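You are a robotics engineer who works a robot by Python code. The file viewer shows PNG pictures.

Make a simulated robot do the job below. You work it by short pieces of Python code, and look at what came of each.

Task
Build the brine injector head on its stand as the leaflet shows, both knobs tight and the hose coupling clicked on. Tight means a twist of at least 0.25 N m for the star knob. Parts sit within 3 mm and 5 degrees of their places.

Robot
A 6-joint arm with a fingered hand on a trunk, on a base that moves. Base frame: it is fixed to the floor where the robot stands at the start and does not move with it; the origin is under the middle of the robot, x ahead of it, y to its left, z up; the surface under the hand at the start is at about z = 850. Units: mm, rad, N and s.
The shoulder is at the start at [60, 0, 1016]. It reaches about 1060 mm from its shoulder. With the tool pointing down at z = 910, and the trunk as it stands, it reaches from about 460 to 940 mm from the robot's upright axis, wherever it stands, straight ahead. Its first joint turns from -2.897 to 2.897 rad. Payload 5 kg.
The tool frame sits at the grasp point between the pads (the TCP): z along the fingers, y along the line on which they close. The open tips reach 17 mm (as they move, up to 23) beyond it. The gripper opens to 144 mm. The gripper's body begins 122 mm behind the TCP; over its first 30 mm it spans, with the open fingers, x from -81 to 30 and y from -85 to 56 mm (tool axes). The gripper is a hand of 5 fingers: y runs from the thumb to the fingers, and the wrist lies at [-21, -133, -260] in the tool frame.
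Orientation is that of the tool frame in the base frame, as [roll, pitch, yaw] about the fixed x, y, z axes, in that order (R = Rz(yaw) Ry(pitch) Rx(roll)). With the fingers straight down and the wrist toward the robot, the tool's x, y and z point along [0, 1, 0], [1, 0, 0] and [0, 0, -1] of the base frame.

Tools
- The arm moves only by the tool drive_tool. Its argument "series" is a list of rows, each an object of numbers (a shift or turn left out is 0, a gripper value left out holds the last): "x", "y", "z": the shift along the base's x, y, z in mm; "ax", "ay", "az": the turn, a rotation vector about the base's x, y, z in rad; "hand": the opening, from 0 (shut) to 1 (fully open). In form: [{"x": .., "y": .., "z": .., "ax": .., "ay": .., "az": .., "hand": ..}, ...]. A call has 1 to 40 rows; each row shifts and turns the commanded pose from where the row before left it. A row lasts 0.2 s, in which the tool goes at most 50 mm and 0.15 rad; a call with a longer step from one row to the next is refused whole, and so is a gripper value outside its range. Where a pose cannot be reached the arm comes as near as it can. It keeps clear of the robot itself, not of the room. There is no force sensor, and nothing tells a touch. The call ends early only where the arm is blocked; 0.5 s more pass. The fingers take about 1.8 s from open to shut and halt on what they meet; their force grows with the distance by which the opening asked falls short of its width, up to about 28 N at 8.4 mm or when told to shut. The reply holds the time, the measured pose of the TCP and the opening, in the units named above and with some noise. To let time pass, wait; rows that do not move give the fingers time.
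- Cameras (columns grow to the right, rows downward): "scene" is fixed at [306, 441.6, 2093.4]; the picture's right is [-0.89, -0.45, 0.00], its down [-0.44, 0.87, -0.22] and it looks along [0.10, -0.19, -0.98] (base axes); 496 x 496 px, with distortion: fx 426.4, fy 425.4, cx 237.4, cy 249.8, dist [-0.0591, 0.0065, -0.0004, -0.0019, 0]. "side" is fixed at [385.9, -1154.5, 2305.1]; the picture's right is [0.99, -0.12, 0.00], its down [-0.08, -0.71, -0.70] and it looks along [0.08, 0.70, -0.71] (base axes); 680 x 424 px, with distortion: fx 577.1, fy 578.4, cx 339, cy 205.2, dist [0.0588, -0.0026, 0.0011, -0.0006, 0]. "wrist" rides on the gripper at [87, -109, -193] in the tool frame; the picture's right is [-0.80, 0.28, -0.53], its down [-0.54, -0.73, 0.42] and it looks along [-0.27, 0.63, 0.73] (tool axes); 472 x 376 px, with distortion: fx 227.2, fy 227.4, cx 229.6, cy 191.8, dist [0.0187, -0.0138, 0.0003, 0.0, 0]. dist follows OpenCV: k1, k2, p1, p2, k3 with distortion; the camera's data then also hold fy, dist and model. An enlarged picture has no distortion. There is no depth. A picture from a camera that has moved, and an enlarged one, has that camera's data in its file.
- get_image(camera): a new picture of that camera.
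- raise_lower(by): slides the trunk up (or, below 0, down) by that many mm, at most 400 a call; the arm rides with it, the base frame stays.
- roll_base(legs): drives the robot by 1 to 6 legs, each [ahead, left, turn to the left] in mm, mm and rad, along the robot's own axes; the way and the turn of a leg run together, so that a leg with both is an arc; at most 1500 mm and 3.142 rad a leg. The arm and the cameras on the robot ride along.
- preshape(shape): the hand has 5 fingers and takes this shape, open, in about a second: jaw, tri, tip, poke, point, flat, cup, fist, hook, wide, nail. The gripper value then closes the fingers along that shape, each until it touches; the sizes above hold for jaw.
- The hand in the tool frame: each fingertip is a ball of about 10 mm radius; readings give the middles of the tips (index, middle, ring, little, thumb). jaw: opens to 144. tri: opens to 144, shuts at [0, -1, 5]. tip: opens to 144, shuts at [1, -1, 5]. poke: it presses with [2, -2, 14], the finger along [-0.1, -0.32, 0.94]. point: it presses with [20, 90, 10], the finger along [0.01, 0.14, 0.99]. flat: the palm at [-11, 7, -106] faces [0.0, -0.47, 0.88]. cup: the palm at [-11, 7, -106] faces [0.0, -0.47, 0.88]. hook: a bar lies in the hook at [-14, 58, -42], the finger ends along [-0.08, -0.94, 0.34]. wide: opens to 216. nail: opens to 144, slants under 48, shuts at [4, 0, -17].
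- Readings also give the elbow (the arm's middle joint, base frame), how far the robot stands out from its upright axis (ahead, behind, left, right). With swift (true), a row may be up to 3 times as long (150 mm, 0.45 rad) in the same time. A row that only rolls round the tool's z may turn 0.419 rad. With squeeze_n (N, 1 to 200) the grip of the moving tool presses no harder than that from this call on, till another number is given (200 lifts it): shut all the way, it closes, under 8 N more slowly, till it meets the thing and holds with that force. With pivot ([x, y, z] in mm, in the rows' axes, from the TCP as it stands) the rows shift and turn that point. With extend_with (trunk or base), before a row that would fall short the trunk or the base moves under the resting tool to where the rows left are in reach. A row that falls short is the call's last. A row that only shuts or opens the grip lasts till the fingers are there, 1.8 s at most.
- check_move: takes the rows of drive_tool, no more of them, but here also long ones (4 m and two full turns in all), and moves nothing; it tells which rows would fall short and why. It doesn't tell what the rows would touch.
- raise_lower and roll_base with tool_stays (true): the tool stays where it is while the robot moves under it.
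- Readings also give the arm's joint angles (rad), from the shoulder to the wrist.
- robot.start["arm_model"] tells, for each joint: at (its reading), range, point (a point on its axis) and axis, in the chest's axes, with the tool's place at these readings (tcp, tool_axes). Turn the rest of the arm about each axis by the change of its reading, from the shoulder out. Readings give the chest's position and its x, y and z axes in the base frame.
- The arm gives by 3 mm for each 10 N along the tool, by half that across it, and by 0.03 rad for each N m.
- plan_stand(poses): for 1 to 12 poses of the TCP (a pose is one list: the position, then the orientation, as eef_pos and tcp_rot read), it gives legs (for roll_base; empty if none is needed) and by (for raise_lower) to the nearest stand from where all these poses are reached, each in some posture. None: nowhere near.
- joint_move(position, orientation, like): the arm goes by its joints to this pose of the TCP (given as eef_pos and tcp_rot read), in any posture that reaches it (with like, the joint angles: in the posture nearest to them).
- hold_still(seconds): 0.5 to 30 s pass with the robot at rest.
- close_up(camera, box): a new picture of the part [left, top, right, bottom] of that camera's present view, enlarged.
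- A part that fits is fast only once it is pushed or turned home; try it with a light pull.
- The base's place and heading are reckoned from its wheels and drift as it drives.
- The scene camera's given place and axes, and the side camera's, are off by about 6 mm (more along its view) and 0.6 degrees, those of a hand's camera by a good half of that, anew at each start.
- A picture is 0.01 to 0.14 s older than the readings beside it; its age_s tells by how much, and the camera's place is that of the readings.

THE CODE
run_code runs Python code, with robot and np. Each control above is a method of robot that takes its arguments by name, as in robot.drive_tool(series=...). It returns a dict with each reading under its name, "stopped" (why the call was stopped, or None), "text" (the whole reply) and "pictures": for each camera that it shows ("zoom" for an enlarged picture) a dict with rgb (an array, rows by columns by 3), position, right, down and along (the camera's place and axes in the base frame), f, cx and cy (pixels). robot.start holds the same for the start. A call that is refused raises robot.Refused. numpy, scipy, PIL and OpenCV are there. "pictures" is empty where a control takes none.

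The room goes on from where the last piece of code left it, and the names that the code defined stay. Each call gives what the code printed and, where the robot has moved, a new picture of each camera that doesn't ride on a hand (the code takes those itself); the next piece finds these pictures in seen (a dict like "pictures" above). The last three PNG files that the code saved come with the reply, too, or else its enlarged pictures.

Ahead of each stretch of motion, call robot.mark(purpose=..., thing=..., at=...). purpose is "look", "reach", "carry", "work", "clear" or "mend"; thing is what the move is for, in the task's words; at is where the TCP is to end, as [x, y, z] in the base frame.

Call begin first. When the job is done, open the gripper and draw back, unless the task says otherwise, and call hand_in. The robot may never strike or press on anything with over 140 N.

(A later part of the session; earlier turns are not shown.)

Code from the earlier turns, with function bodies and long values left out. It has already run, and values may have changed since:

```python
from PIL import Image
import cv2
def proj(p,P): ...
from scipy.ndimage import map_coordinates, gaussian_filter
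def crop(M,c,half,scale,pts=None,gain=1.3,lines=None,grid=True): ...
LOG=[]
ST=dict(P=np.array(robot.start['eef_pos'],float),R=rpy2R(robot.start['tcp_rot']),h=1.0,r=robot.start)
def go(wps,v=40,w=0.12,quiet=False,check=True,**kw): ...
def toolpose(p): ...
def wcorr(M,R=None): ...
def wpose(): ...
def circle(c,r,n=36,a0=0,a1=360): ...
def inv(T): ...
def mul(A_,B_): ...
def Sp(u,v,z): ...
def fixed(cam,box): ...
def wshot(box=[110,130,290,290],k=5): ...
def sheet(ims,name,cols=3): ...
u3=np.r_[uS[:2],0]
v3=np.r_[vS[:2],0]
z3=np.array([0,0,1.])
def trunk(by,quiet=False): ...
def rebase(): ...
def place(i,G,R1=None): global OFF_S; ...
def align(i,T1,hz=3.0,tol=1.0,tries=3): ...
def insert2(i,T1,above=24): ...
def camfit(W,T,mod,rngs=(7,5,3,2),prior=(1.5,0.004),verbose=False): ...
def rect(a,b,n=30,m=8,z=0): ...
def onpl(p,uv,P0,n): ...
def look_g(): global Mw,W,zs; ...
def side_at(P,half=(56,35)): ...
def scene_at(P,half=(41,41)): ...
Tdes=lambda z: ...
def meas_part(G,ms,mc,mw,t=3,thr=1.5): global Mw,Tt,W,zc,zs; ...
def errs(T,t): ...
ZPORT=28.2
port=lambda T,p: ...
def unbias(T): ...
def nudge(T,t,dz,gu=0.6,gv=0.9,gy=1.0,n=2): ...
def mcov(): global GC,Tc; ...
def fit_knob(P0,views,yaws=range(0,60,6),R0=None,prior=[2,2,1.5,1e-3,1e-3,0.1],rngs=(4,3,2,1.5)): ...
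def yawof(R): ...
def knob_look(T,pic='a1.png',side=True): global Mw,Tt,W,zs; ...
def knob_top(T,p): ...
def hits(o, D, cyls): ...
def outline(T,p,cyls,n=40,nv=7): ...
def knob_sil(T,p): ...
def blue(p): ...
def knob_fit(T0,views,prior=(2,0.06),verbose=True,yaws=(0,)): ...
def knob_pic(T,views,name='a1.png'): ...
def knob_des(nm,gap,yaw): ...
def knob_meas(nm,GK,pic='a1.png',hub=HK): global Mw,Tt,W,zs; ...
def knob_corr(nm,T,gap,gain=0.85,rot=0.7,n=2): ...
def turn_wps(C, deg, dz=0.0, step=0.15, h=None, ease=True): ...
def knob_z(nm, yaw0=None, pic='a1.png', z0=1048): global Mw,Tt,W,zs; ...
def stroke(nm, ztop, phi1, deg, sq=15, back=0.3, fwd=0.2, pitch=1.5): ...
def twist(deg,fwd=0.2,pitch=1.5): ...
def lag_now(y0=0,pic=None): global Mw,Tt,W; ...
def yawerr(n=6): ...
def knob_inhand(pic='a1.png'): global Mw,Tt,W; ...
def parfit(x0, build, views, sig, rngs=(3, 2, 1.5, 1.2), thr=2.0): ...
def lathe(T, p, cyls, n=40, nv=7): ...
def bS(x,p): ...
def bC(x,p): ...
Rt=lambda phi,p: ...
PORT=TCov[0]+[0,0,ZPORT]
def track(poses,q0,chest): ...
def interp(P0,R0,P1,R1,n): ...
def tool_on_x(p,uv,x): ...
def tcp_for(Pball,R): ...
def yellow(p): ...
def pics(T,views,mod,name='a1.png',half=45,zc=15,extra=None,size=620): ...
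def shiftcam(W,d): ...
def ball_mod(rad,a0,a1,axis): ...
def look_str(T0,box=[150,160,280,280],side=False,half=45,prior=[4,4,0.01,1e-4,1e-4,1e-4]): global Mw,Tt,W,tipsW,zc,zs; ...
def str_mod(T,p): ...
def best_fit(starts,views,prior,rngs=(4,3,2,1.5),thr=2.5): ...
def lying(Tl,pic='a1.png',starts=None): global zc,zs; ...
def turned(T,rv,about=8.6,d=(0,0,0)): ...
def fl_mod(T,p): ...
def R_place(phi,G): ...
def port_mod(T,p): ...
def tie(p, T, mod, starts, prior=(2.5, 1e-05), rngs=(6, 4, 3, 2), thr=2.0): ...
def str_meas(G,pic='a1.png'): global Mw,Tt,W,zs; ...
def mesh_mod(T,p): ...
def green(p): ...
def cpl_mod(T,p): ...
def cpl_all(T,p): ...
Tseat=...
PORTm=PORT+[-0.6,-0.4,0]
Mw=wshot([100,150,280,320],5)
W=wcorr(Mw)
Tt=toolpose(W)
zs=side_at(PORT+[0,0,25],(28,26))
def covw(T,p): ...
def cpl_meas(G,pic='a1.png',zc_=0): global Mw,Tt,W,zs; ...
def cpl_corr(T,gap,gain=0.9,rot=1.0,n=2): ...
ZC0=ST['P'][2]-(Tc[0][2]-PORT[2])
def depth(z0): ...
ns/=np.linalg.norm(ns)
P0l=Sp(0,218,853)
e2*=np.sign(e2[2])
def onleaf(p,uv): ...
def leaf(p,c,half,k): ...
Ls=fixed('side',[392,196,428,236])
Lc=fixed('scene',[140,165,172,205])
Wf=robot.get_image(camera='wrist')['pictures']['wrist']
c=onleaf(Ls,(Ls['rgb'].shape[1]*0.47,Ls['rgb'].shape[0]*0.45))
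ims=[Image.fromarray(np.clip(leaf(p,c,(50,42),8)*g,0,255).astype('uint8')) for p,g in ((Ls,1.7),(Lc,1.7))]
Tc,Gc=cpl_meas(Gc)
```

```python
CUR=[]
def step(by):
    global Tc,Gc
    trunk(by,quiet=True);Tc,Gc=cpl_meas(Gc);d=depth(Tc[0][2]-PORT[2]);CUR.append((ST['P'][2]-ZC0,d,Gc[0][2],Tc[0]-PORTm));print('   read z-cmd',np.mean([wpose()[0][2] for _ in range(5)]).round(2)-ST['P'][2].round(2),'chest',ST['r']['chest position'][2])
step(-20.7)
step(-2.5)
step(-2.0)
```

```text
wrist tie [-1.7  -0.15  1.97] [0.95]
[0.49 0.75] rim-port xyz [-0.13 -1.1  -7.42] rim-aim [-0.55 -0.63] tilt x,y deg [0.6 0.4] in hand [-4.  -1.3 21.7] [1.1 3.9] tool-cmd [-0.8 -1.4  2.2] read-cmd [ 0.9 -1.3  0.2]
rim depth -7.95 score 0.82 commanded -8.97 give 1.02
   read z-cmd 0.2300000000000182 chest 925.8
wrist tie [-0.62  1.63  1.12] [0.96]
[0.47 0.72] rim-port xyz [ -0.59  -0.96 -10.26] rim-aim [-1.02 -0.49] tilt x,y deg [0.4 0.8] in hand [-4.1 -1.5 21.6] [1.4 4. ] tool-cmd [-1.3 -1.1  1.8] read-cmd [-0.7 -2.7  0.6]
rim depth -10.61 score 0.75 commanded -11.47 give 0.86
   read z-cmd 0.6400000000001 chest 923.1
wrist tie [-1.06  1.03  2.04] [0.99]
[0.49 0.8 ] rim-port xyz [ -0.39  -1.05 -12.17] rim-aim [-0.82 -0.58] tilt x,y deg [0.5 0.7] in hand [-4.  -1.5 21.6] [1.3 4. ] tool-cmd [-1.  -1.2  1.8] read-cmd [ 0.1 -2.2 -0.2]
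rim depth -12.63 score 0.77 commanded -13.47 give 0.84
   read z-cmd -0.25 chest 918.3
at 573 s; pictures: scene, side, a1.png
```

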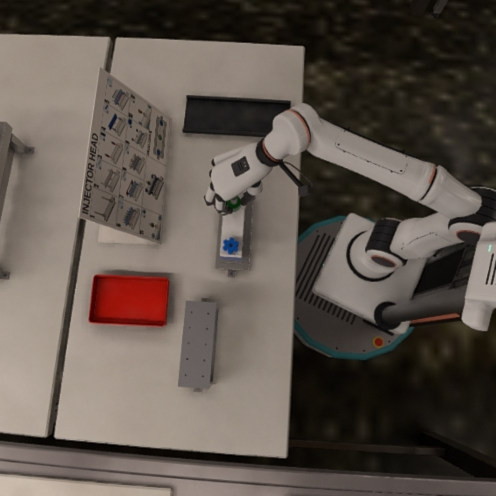

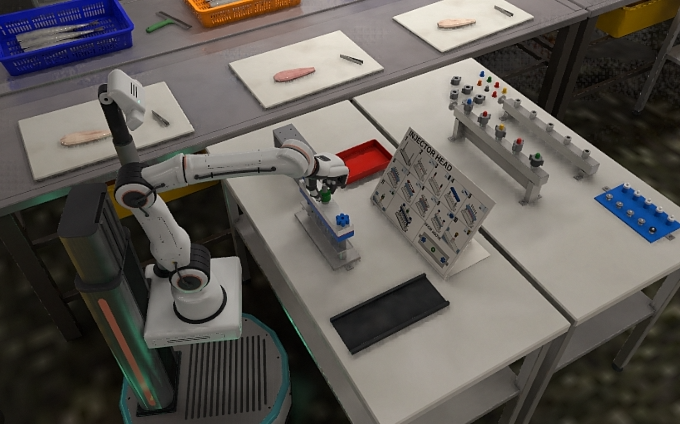

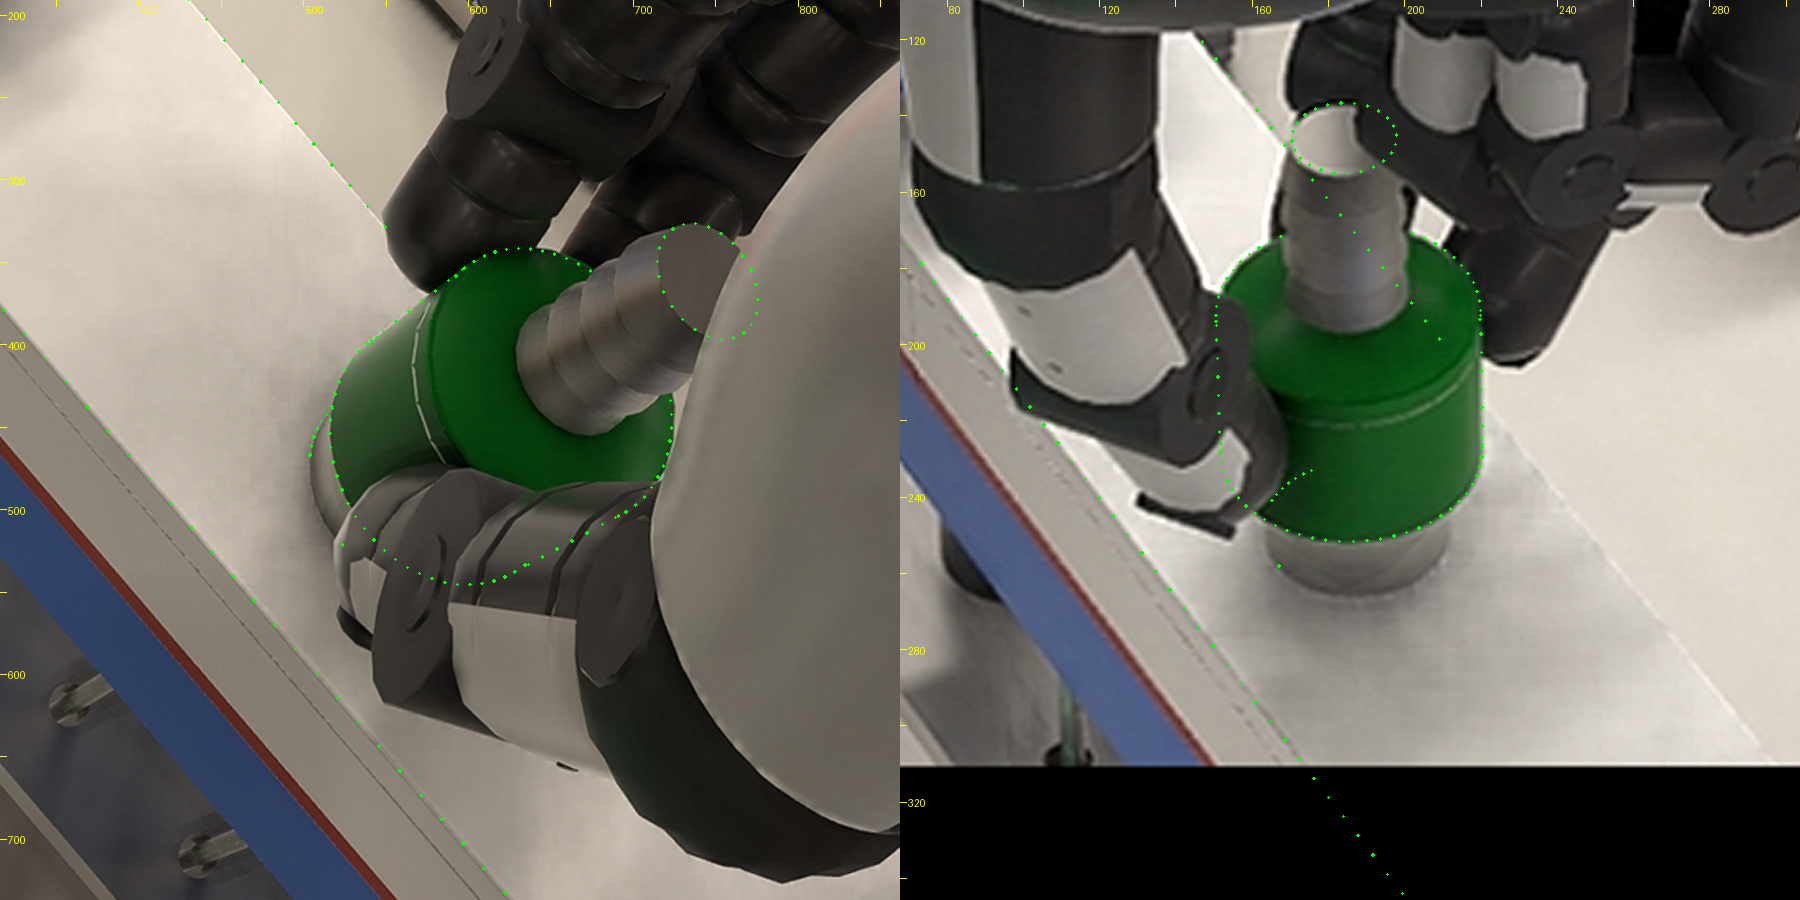

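```python
step(-2.5)
step(-7.0)
step(-4.0)
print(ST['r']['fingertips'])
```

```text
wrist tie [-1.15  1.12  2.  ] [0.85]
[0.45 0.7 ] rim-port xyz [ -0.04  -0.93 -13.16] rim-aim [-0.46 -0.45] tilt x,y deg [0.7 0.4] in hand [-4.4 -1.3 21.5] [1.  3.8] tool-cmd [-1.  -0.9  3.2] read-cmd [ 0.2 -2.   1.2]
rim depth -13.66 score 0.78 commanded -15.97 give 2.3
   read z-cmd 1.2300000000000182 chest 918.4
wrist tie [-0.22  1.46  1.04] [0.99]
[0.46 0.75] rim-port xyz [  0.15  -1.   -13.33] rim-aim [-0.27 -0.52] tilt x,y deg [0.6 0.5] in hand [-4.7 -1.3 20.5] [1.  4.3] tool-cmd [-1.2 -0.9  9. ] read-cmd [-1.  -2.4  8. ]
rim depth -13.83 score 0.75 commanded -22.97 give 9.13
   read z-cmd 8.009999999999991 chest 910.7
wrist tie [-0.79  1.76  1.84] [0.97]
[0.49 0.7 ] rim-port xyz [  0.3   -0.88 -13.34] rim-aim [-0.13 -0.4 ] tilt x,y deg [0.6 0.5] in hand [-4.8 -1.  20.2] [1.  4.4] tool-cmd [-1.3 -0.8 12.7] read-cmd [-0.5 -2.6 10.9]
rim depth -13.8 score 0.73 commanded -26.97 give 13.17
   read z-cmd 10.86999999999989 chest 905.8
[[11.8, 19.7, 4.7], [-13.0, 23.6, 5.0], [-36.3, -5.9, -92.9], [-51.7, -7.4, -100.1], [0.6, -22.4, 3.1]]
at 575 s; pictures: scene, side, a1.png
```

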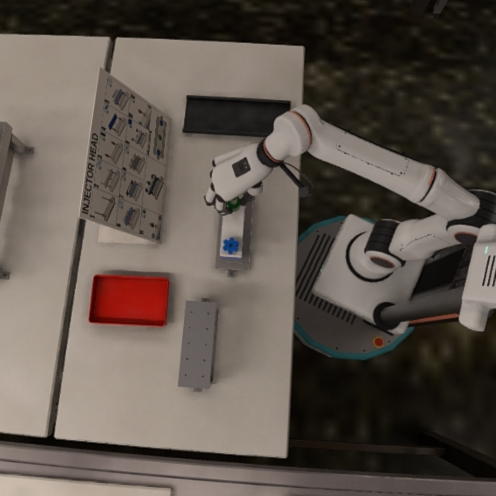

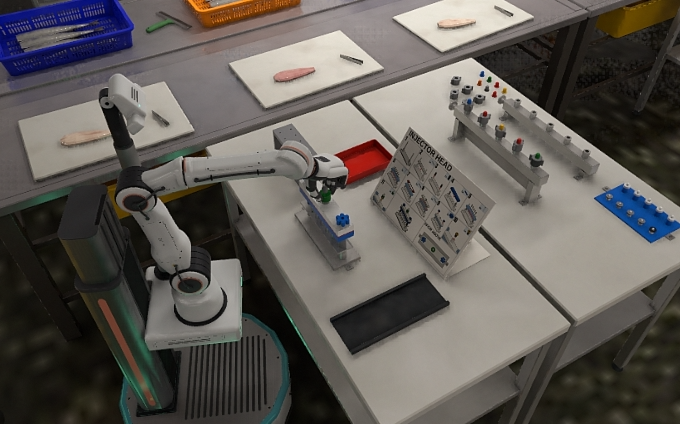

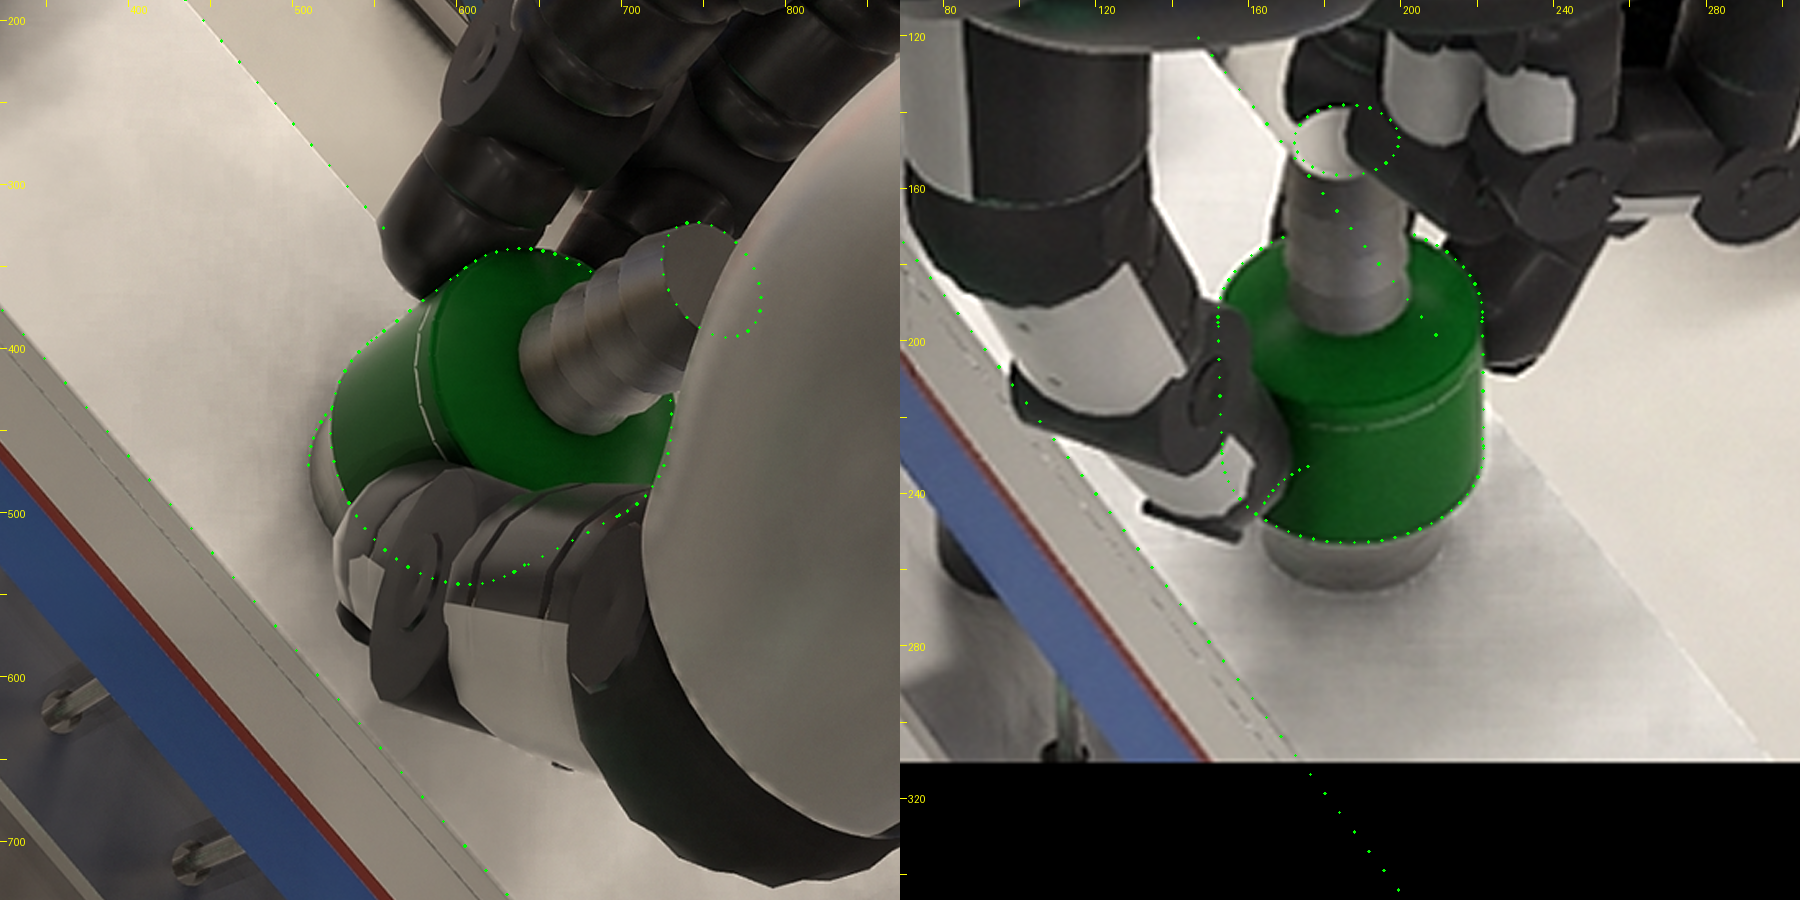

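```python
robot.mark(purpose='work',thing='light pull on the hose coupling',at=(ST['P']+[0,0,14.5]).tolist())
step(12.6)
step(1.3)
```

```text
wrist tie [-0.87  1.52  1.75] [1.]
[0.46 0.74] rim-port xyz [  0.32  -1.05 -13.21] rim-aim [-0.1  -0.57] tilt x,y deg [0.7 1.2] in hand [-5.  -1.1 21.2] [1.6 4.4] tool-cmd [-1.2 -0.8  1.3] read-cmd [-0.4 -2.4 -0.4]
rim depth -13.42 score 0.78 commanded -14.37 give 0.95
   read z-cmd -0.4299999999998363 chest 916.7
wrist tie [0.17 1.83 1.46] [0.88]
[0.42 0.71] rim-port xyz [  0.46  -1.1  -11.82] rim-aim [ 0.04 -0.62] tilt x,y deg [0.6 1. ] in hand [-4.7 -1.4 20.7] [1.6 4.3] tool-cmd [-0.7 -0.9  0.9] read-cmd [-0.9 -2.7 -0.6]
rim depth -12.22 score 0.77 commanded -13.07 give 0.84
   read z-cmd -0.5800000000001546 chest 916.8
at 576 s; pictures: scene, side, a1.png
```

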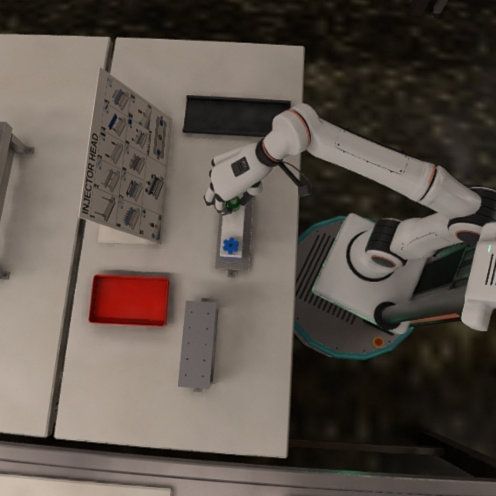

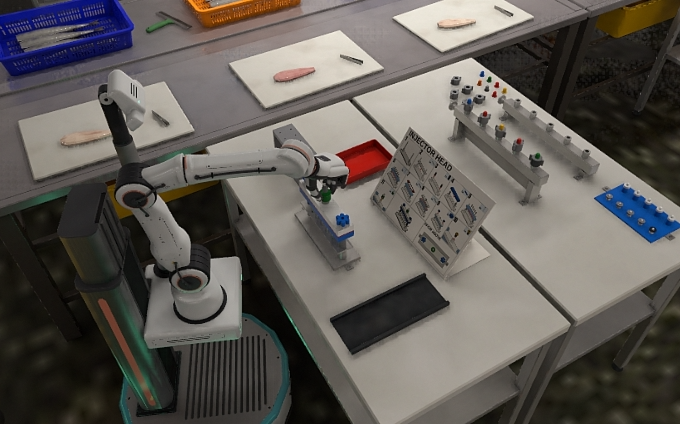

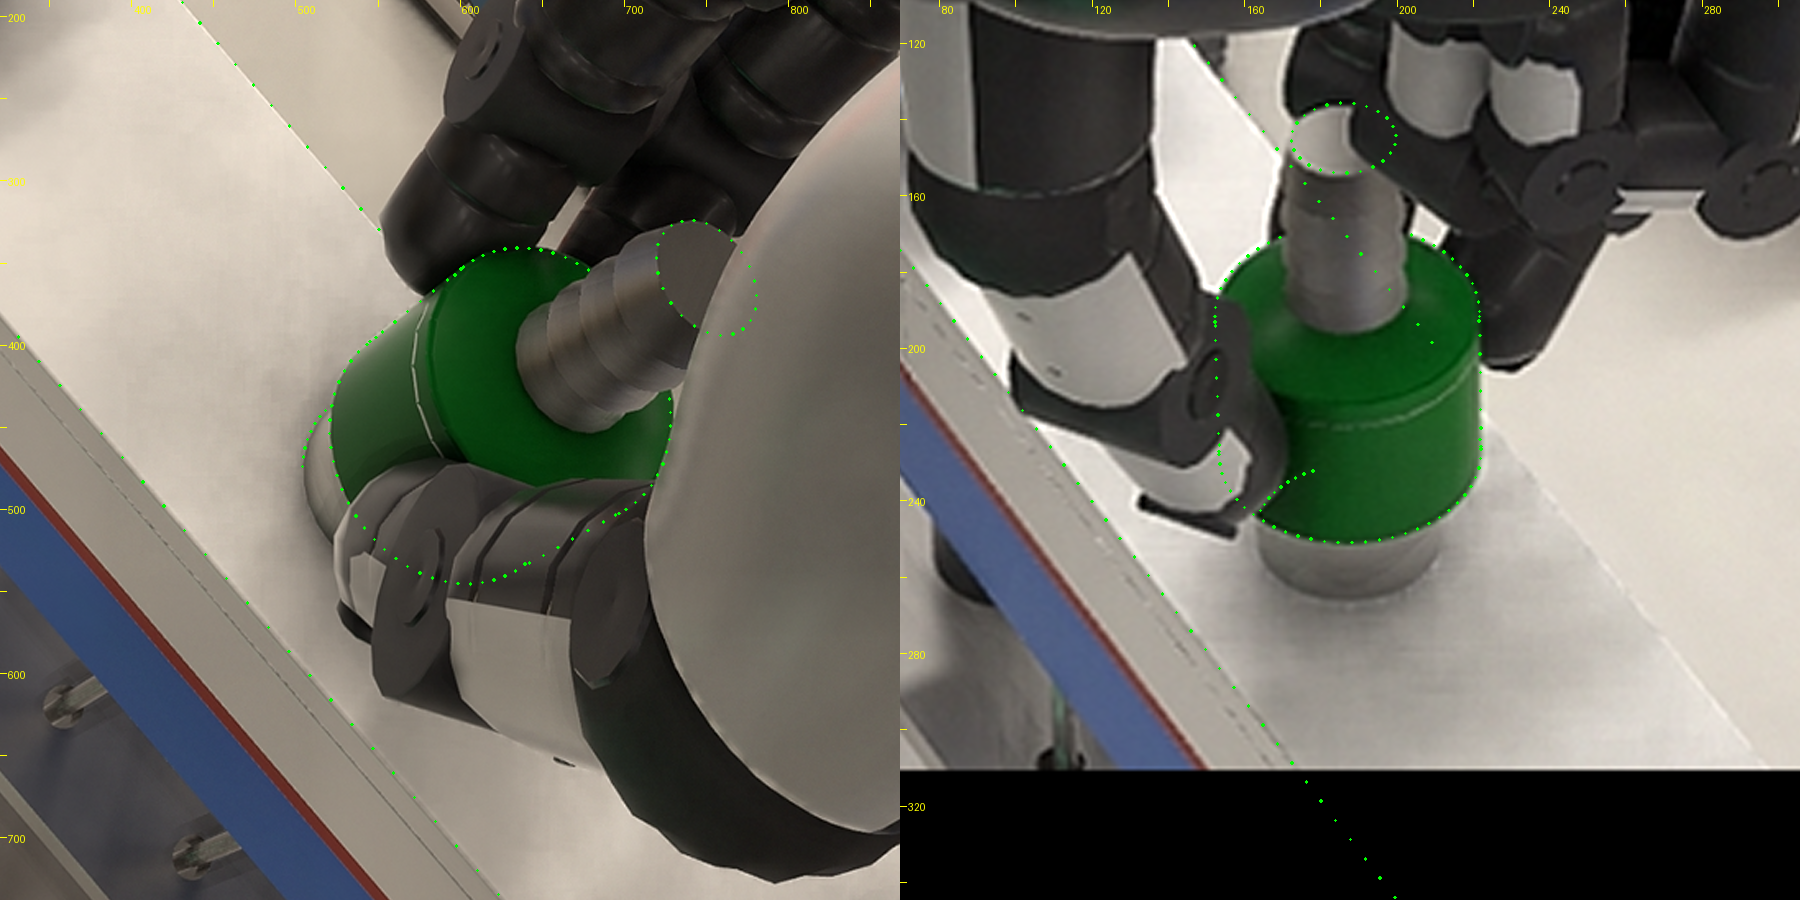

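```python
for a,b in zip(LOG[-16:-1],LOG[-15:]): print(round(b['t']-a['t'],2),round(b['cP'][2]-a['cP'][2],1),(b['P']-b['cP']).round(1))
robot.mark(purpose='work',thing='hose coupling, lifted clear to press it home again',at=(ST['P']+[0,0,48]).tolist())
trunk(48.0,quiet=True)
Tc,Gc=cpl_meas(Gc,zc_=-12)
zc=scene_at(PORT+[0,0,20],(22,22))
Ts3,s=best_fit([Tseat],[(yellow(zc),fl_mod),(yellow(zs),fl_mod)],[2,2,2,.03,.03,1e-3],thr=3);print('strainer',s,(Ts3[0]-PORTm).round(2),Ts3[1][:,2].round(3))
pics(Tc,[zc],cpl_all,name='a2.png',half=45,zc=0,size=900,extra=np.vstack([PORTm+circle((0,0,-ZPORT),12.9,36)[0],Ts3[0]+circle((0,0,0),12.45,36)[0]]))
```

```text
0.9 -8.0 [ 1.5 -2.3  0.1]
0.8 -11.0 [-0.7 -1.3 -1.4]
0.9 -11.0 [ 0.3 -1.6  3.5]
0.7 -5.0 [ 1.  -2.7  6.2]
0.9 12.0 [ 1.4 -0.8 -0.9]
1.0 22.0 [ 0.4 -1.6 -1.1]
0.6 0.0 [ 1.1 -2.3 -0.6]
0.8 -20.7 [ 0.4 -2.3  0.3]
0.6 -2.5 [ 0.2 -2.2  0.2]
0.7 -2.0 [ 1.1 -3.1  0.3]
0.9 -2.5 [ 0.6 -2.9  1.6]
0.7 -7.0 [-0.8 -2.6  7.2]
0.6 -4.0 [-0.8 -2.5 10.8]
0.8 12.6 [-0.2 -3.2 -0.6]
0.4 1.3 [ 0.7 -3.5 -0.6]
wrist tie [-1.41  1.24  2.6 ] [0.86]
[0.35 0.74] rim-port xyz [ 0.76 -1.36 36.32] rim-aim [ 0.33 -0.88] tilt x,y deg [-0.4  0.8] in hand [-5.3 -0.9 21.2] [2.  3.5] tool-cmd [-1.1 -1.   1.5] read-cmd [ 0.3 -2.2 -1.1]
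strainer [0.09 0.93] [ 0.65 -1.47  9.16] [ 0.01 -0.04 -1.  ]
at 577 s; pictures: scene, side, a1.png, a2.png
```

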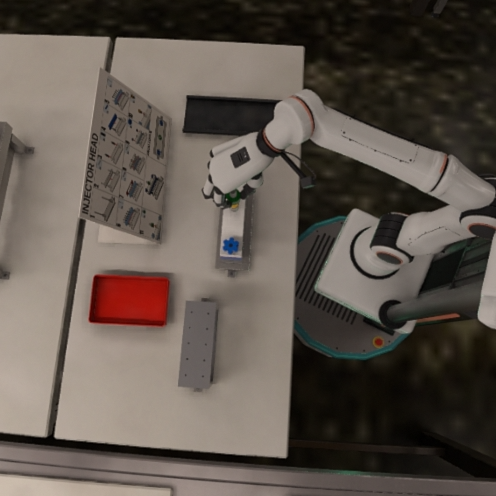

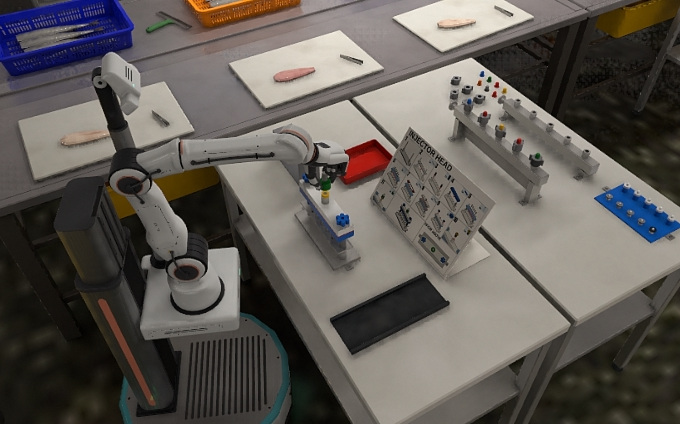

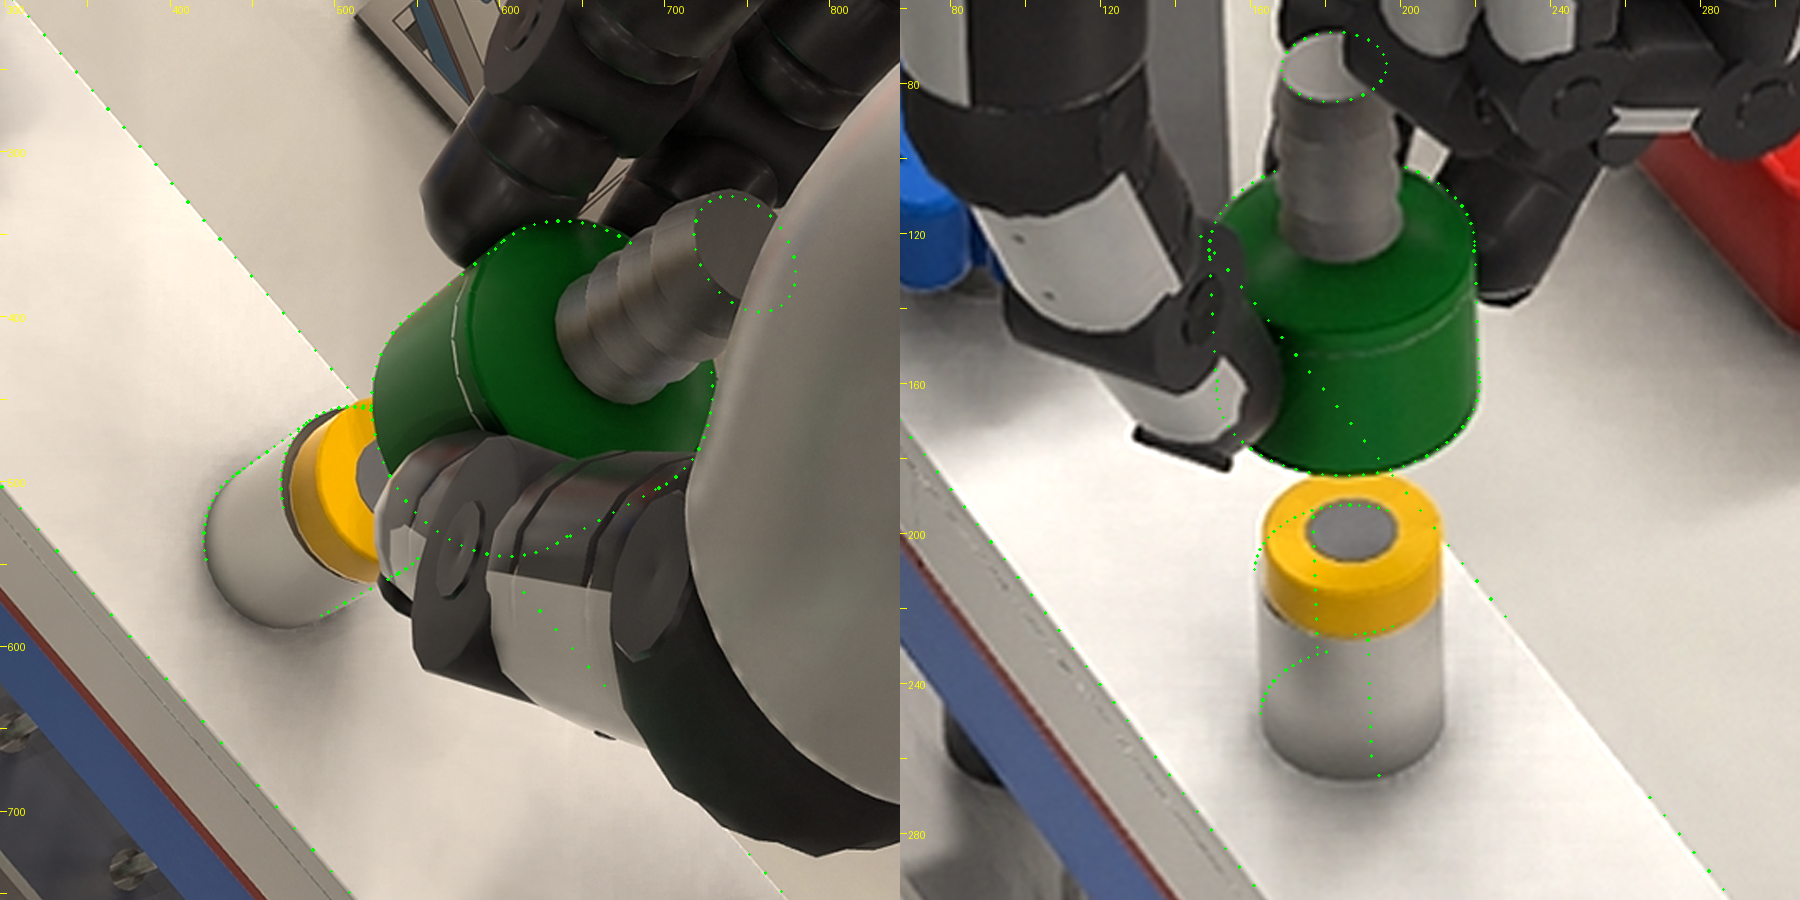

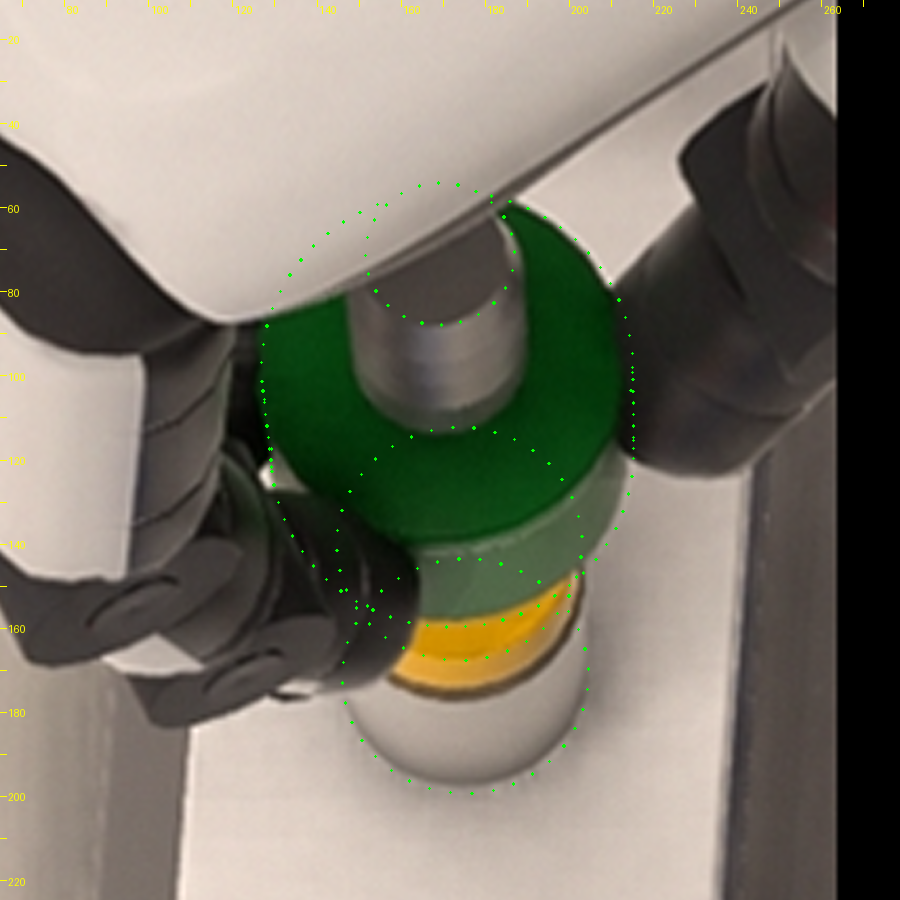

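```python
def masked(mod,test):
    def m(T,p):
        Pm,Tm=mod(T,p);ok=test(T,p,Pm);return Pm[ok],Tm[ok]
    return m
def port_vis(p,Tcpl):
    # port edges that neither strainer, coupling nor fingers hide
    T=(PORTm,np.eye(3));Pm,Tm,vis=lathe(T,p,[(12.95,-ZPORT,0)],n=90,nv=20);Pw=PORTm+Pm;o=p['position']
    occ=[(Ts3[0][0],Ts3[0][1],12.9,PORT[2]+0.3,PORT[2]+9.3),(Tcpl[0][0],Tcpl[0][1],19,Tcpl[0][2]-0.5,Tcpl[0][2]+30)]
    D=Pw-o;D*=1.0;vis&=~hits(o,D,[(x,y,r,z0,z1) for x,y,r,z0,z1 in occ]) | False
    uv=proj(p,Pw).round().astype(int);g=np.asarray(p['rgb'],float).mean(2);g=gaussian_filter(g,2.5);vis&=g[uv[:,1],uv[:,0]]>60
    return Pm[vis],Tm[vis]
def rel3(G,pic='a1.png'):
    global Mw,W,Tt,zs,zc
    Mw=wshot([130,160,280,310],6);W=wcorr(Mw);W=shiftcam(W,np.array([-0.8,1.2,1.8]));zs=side_at(PORT+[0,0,22],(24,24));zc=scene_at(PORT+[0,0,15],(22,22))
    T0=mul(toolpose(W),G);V=[];Ms=[]
    for p in (W,zs,zc):
        M=port_vis(p,T0);q,d,s=tie(p,(PORTm,np.eye(3)),M,[(0,0,0),(0,-1,0),(0,1,0),(-1,0,0),(1,0,0)],prior=[1.0,1.0,0.5,1e-5,1e-5,1e-5],rngs=(4,3,2,1.5),thr=1.2);print('tie',d,s,len(M[0]),end='; ');V.append(q);Ms.append(M)
    W,zs,zc=V;Tt=toolpose(W);T0=mul(Tt,G)
    T,s=best_fit([turned(T0,rv,about=17) for rv in ((0,0,0),(0.02,0,0),(-0.02,0,0),(0,0.02,0),(0,-0.02,0))],[(p,cpl_all) for p in V],[2,2,2,.05,.05,1e-4],rngs=(5,3,2,1.5),thr=2)
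    Gn=mul(inv(Tt),T);print('\n',s,'rim-port xyz',(T[0]-PORTm).round(2),'tilt',np.degrees(T[1][:2,2]).round(1),'in hand',Gn[0].round(1))
    ims=[]
    for p,M in zip(V,Ms):
        k=p['f']/np.linalg.norm(PORT-p['position']);Pw=np.vstack([T[0]+cpl_all(T,p)[0]@T[1].T,PORTm+M[0]])
        ims.append(crop(p,proj(p,0.5*(T[0]+PORTm))[0],int(45*k),630/(2*int(45*k)),pts=proj(p,Pw),gain=1.3))
    sheet(ims,pic);return T,Gn
Tc,Gc=rel3(Gc)
T_,s=best_fit([Ts3],[(yellow(p),fl_mod) for p in (W,zs,zc)],[2,2,2,.01,.01,1e-3],thr=3);print('strainer',s,(T_[0]-PORTm).round(2),T_[1][:,2].round(3))
```

```text
tie [ 0.13  0.36 -0.52] [0.94] 114; tie [-0.02  0.32  0.23] [0.98] 101; tie [-0.62  0.5  -0.09] [0.84] 105; 
 [0.52 0.72 0.62] rim-port xyz [ 0.83 -1.2  36.27] tilt [-0.5  1.6] in hand [-4.9 -1.5 19.9]
strainer [0.4  0.88 0.18] [ 0.63 -0.74  8.96] [ 0.01 -0.03 -1.  ]
at 577 s; pictures: a1.png
```

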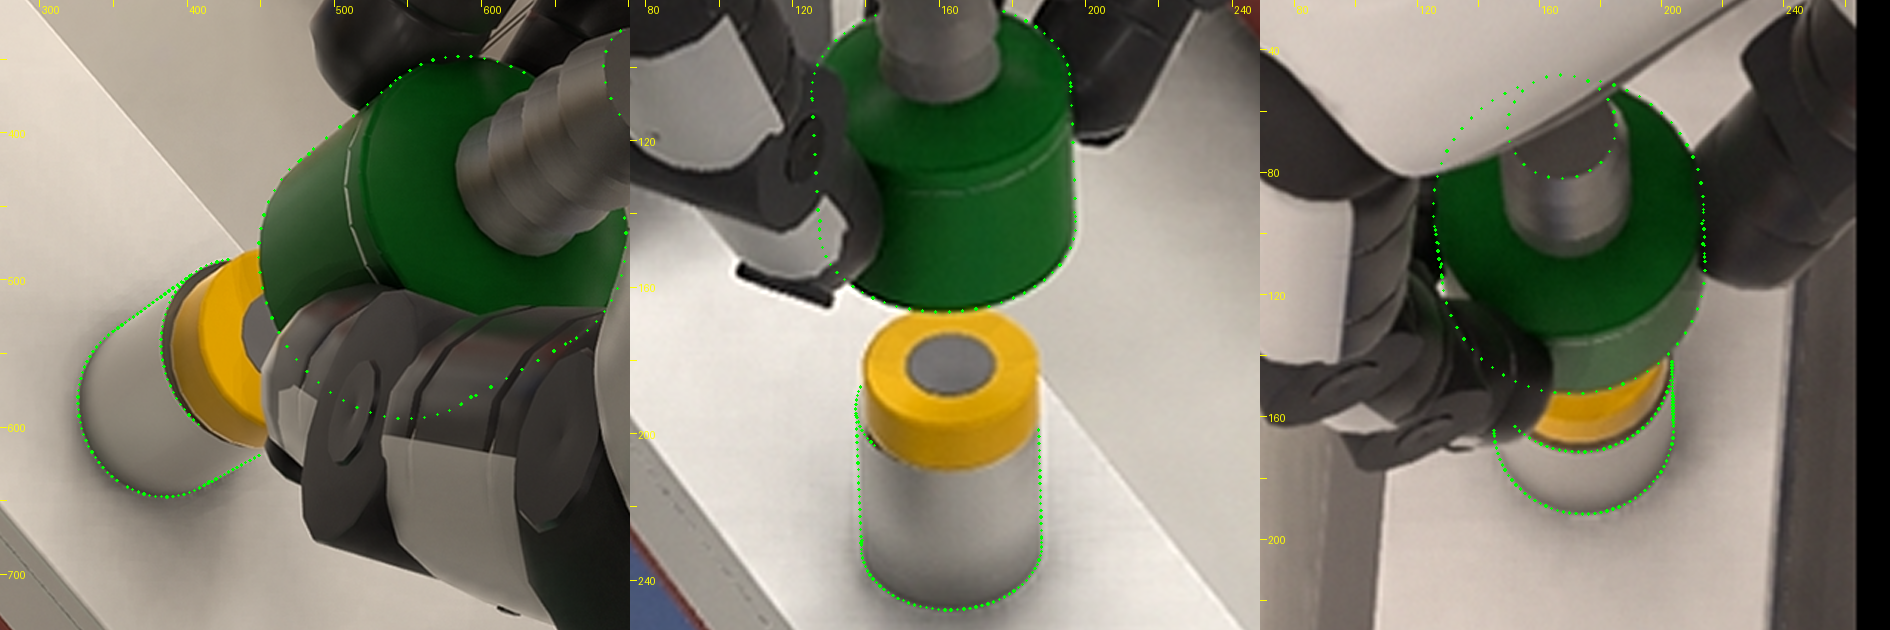

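```python
AIM=PORTm+[0.15,-0.1,0]
robot.mark(purpose='work',thing='press the hose coupling on until it clicks',at=(ST['P']-[0,0,50]).tolist())
cpl_corr(Tc,15.0,gain=0.7,rot=0.8,n=3)
Tc,Gc=rel3(Gc)
```

```text
tie [ 0.15 -0.33 -0.78] [0.93] 81; tie [-0.01  0.31  0.21] [0.98] 97; tie [-0.45  0.56 -0.07] [0.89] 36; 
 [0.51 0.72 0.5 ] rim-port xyz [ 0.17 -0.   14.63] tilt [-0.5  0.1] in hand [-5.  -1.2 19.8]
at 578 s; pictures: scene, side, a1.png
```

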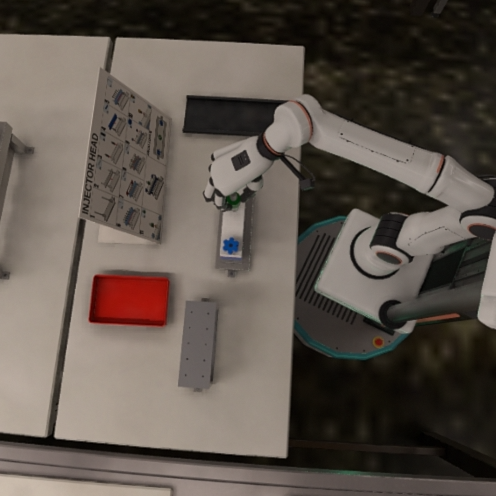

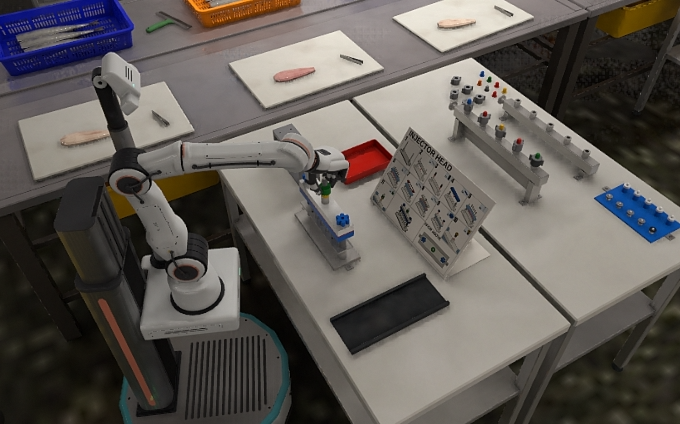

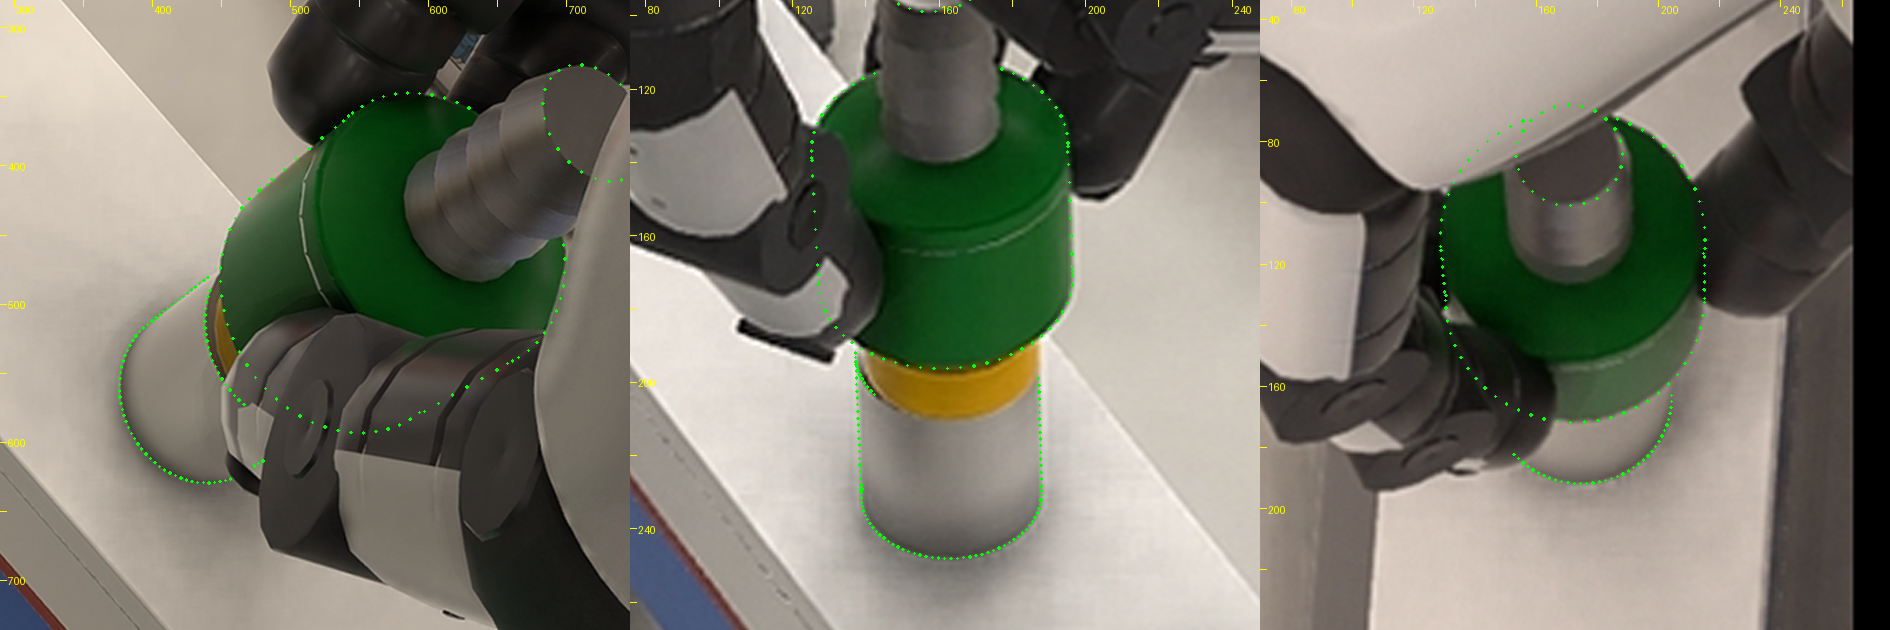

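```python
ZC0=ST['P'][2]-(Tc[0][2]-PORT[2]);depth(14.6)
trunk(-22.6,quiet=True)
Tc,Gc=cpl_meas(Gc);depth(-8.0);print('read z-cmd',np.mean([wpose()[0][2] for _ in range(5)])-ST['P'][2])
```

```text
rim depth 14.98 score 0.73 commanded 14.63 give 0.35
wrist tie [-0.27  0.64  1.86] [0.91]
[0.39 0.76] rim-port xyz [-0.05 -0.64 -7.51] rim-aim [-0.2  -0.54] tilt x,y deg [0.4 0.7] in hand [-5.3 -1.2 21.1] [2.4 4.5] tool-cmd [-1.3 -0.8  1.5] read-cmd [-1.  -1.5 -0.4]
rim depth -7.57 score 0.8 commanded -7.97 give 0.4
read z-cmd -0.38603180907557544
at 579 s; pictures: scene, side, a1.png
```

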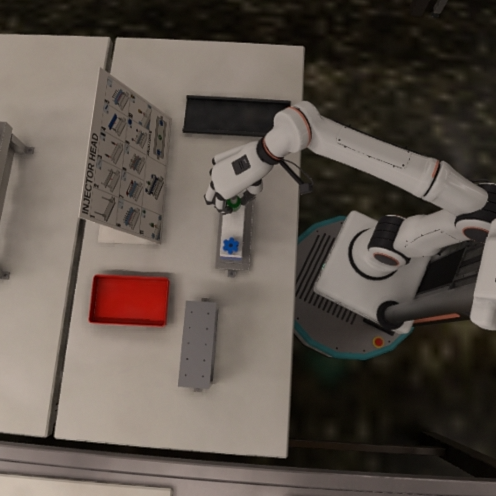

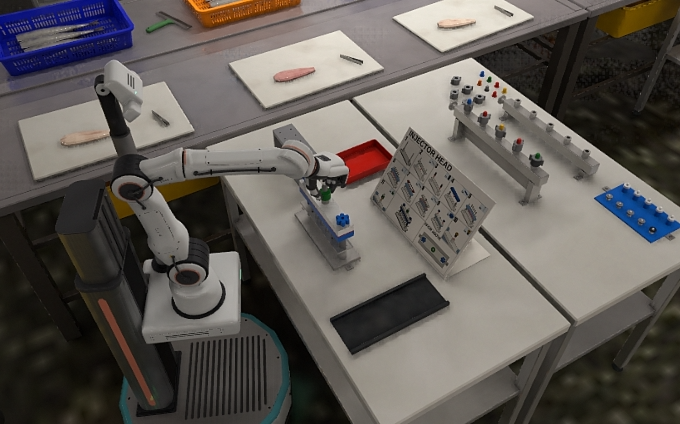

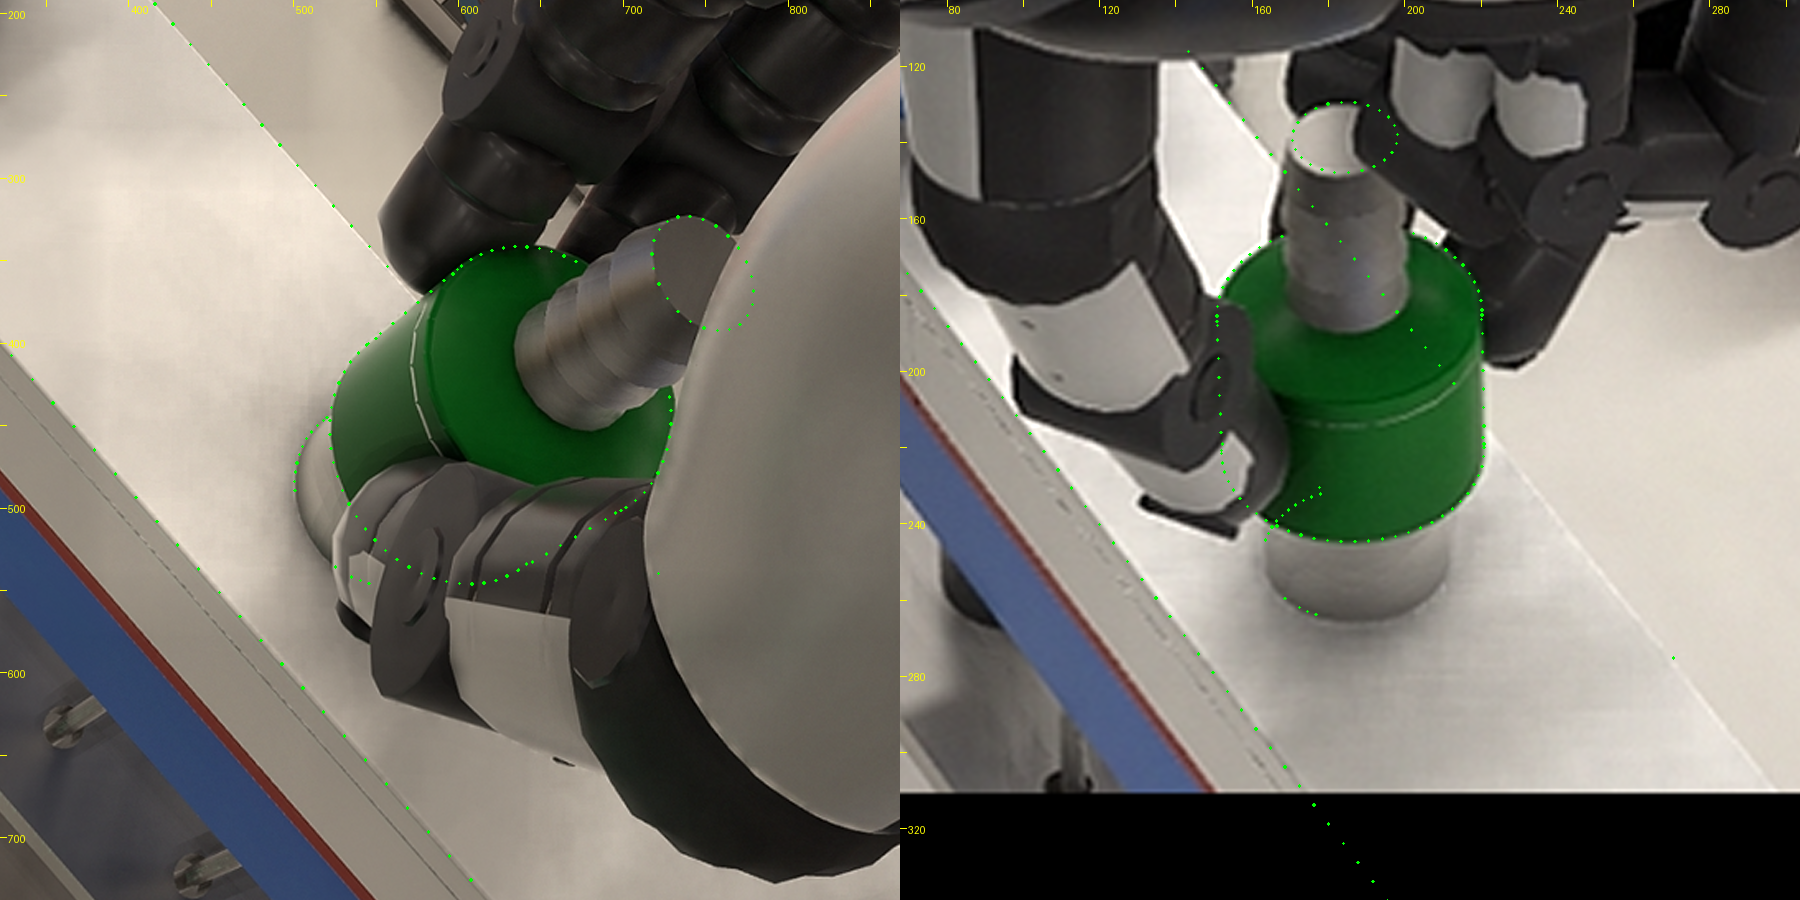

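```python
step(-10.0)
step(-12.0)
robot.hold_still(seconds=0.8)
Tc,Gc=cpl_meas(Gc);depth(-13.8)
```

```text
wrist tie [-1.01  2.04  0.57] [0.95]
[0.49 0.77] rim-port xyz [  0.16  -0.71 -13.39] rim-aim [ 0.01 -0.61] tilt x,y deg [0.2 0.2] in hand [-5.1 -1.3 20.3] [2.1 4.4] tool-cmd [-1.  -0.9  4.7] read-cmd [ 0.  -3.   4.1]
rim depth -13.71 score 0.8 commanded -17.97 give 4.26
   read z-cmd 4.1400000000001 chest 933.7
wrist tie [-0.27  2.06  2.11] [0.99]
[0.41 0.76] rim-port xyz [  0.35  -0.62 -13.58] rim-aim [ 0.2  -0.52] tilt x,y deg [-0.   0.6] in hand [-5.3 -0.9 19.7] [2.3 4.8] tool-cmd [-1.3 -1.  16. ] read-cmd [-1.  -3.1 13.8]
rim depth -13.69 score 0.79 commanded -29.97 give 16.29
   read z-cmd 13.840000000000146 chest 924.7
wrist tie [-0.36  2.    2.2 ] [1.]
[0.46 0.67] rim-port xyz [  0.35  -0.67 -13.41] rim-aim [ 0.2  -0.57] tilt x,y deg [0.6 0.3] in hand [-5.2 -0.9 19.5] [1.7 5.1] tool-cmd [-1.3 -1.2 15.9] read-cmd [-1.  -3.2 13.7]
rim depth -13.81 score 0.76 commanded -29.97 give 16.17
at 581 s; pictures: scene, side, a1.png
```

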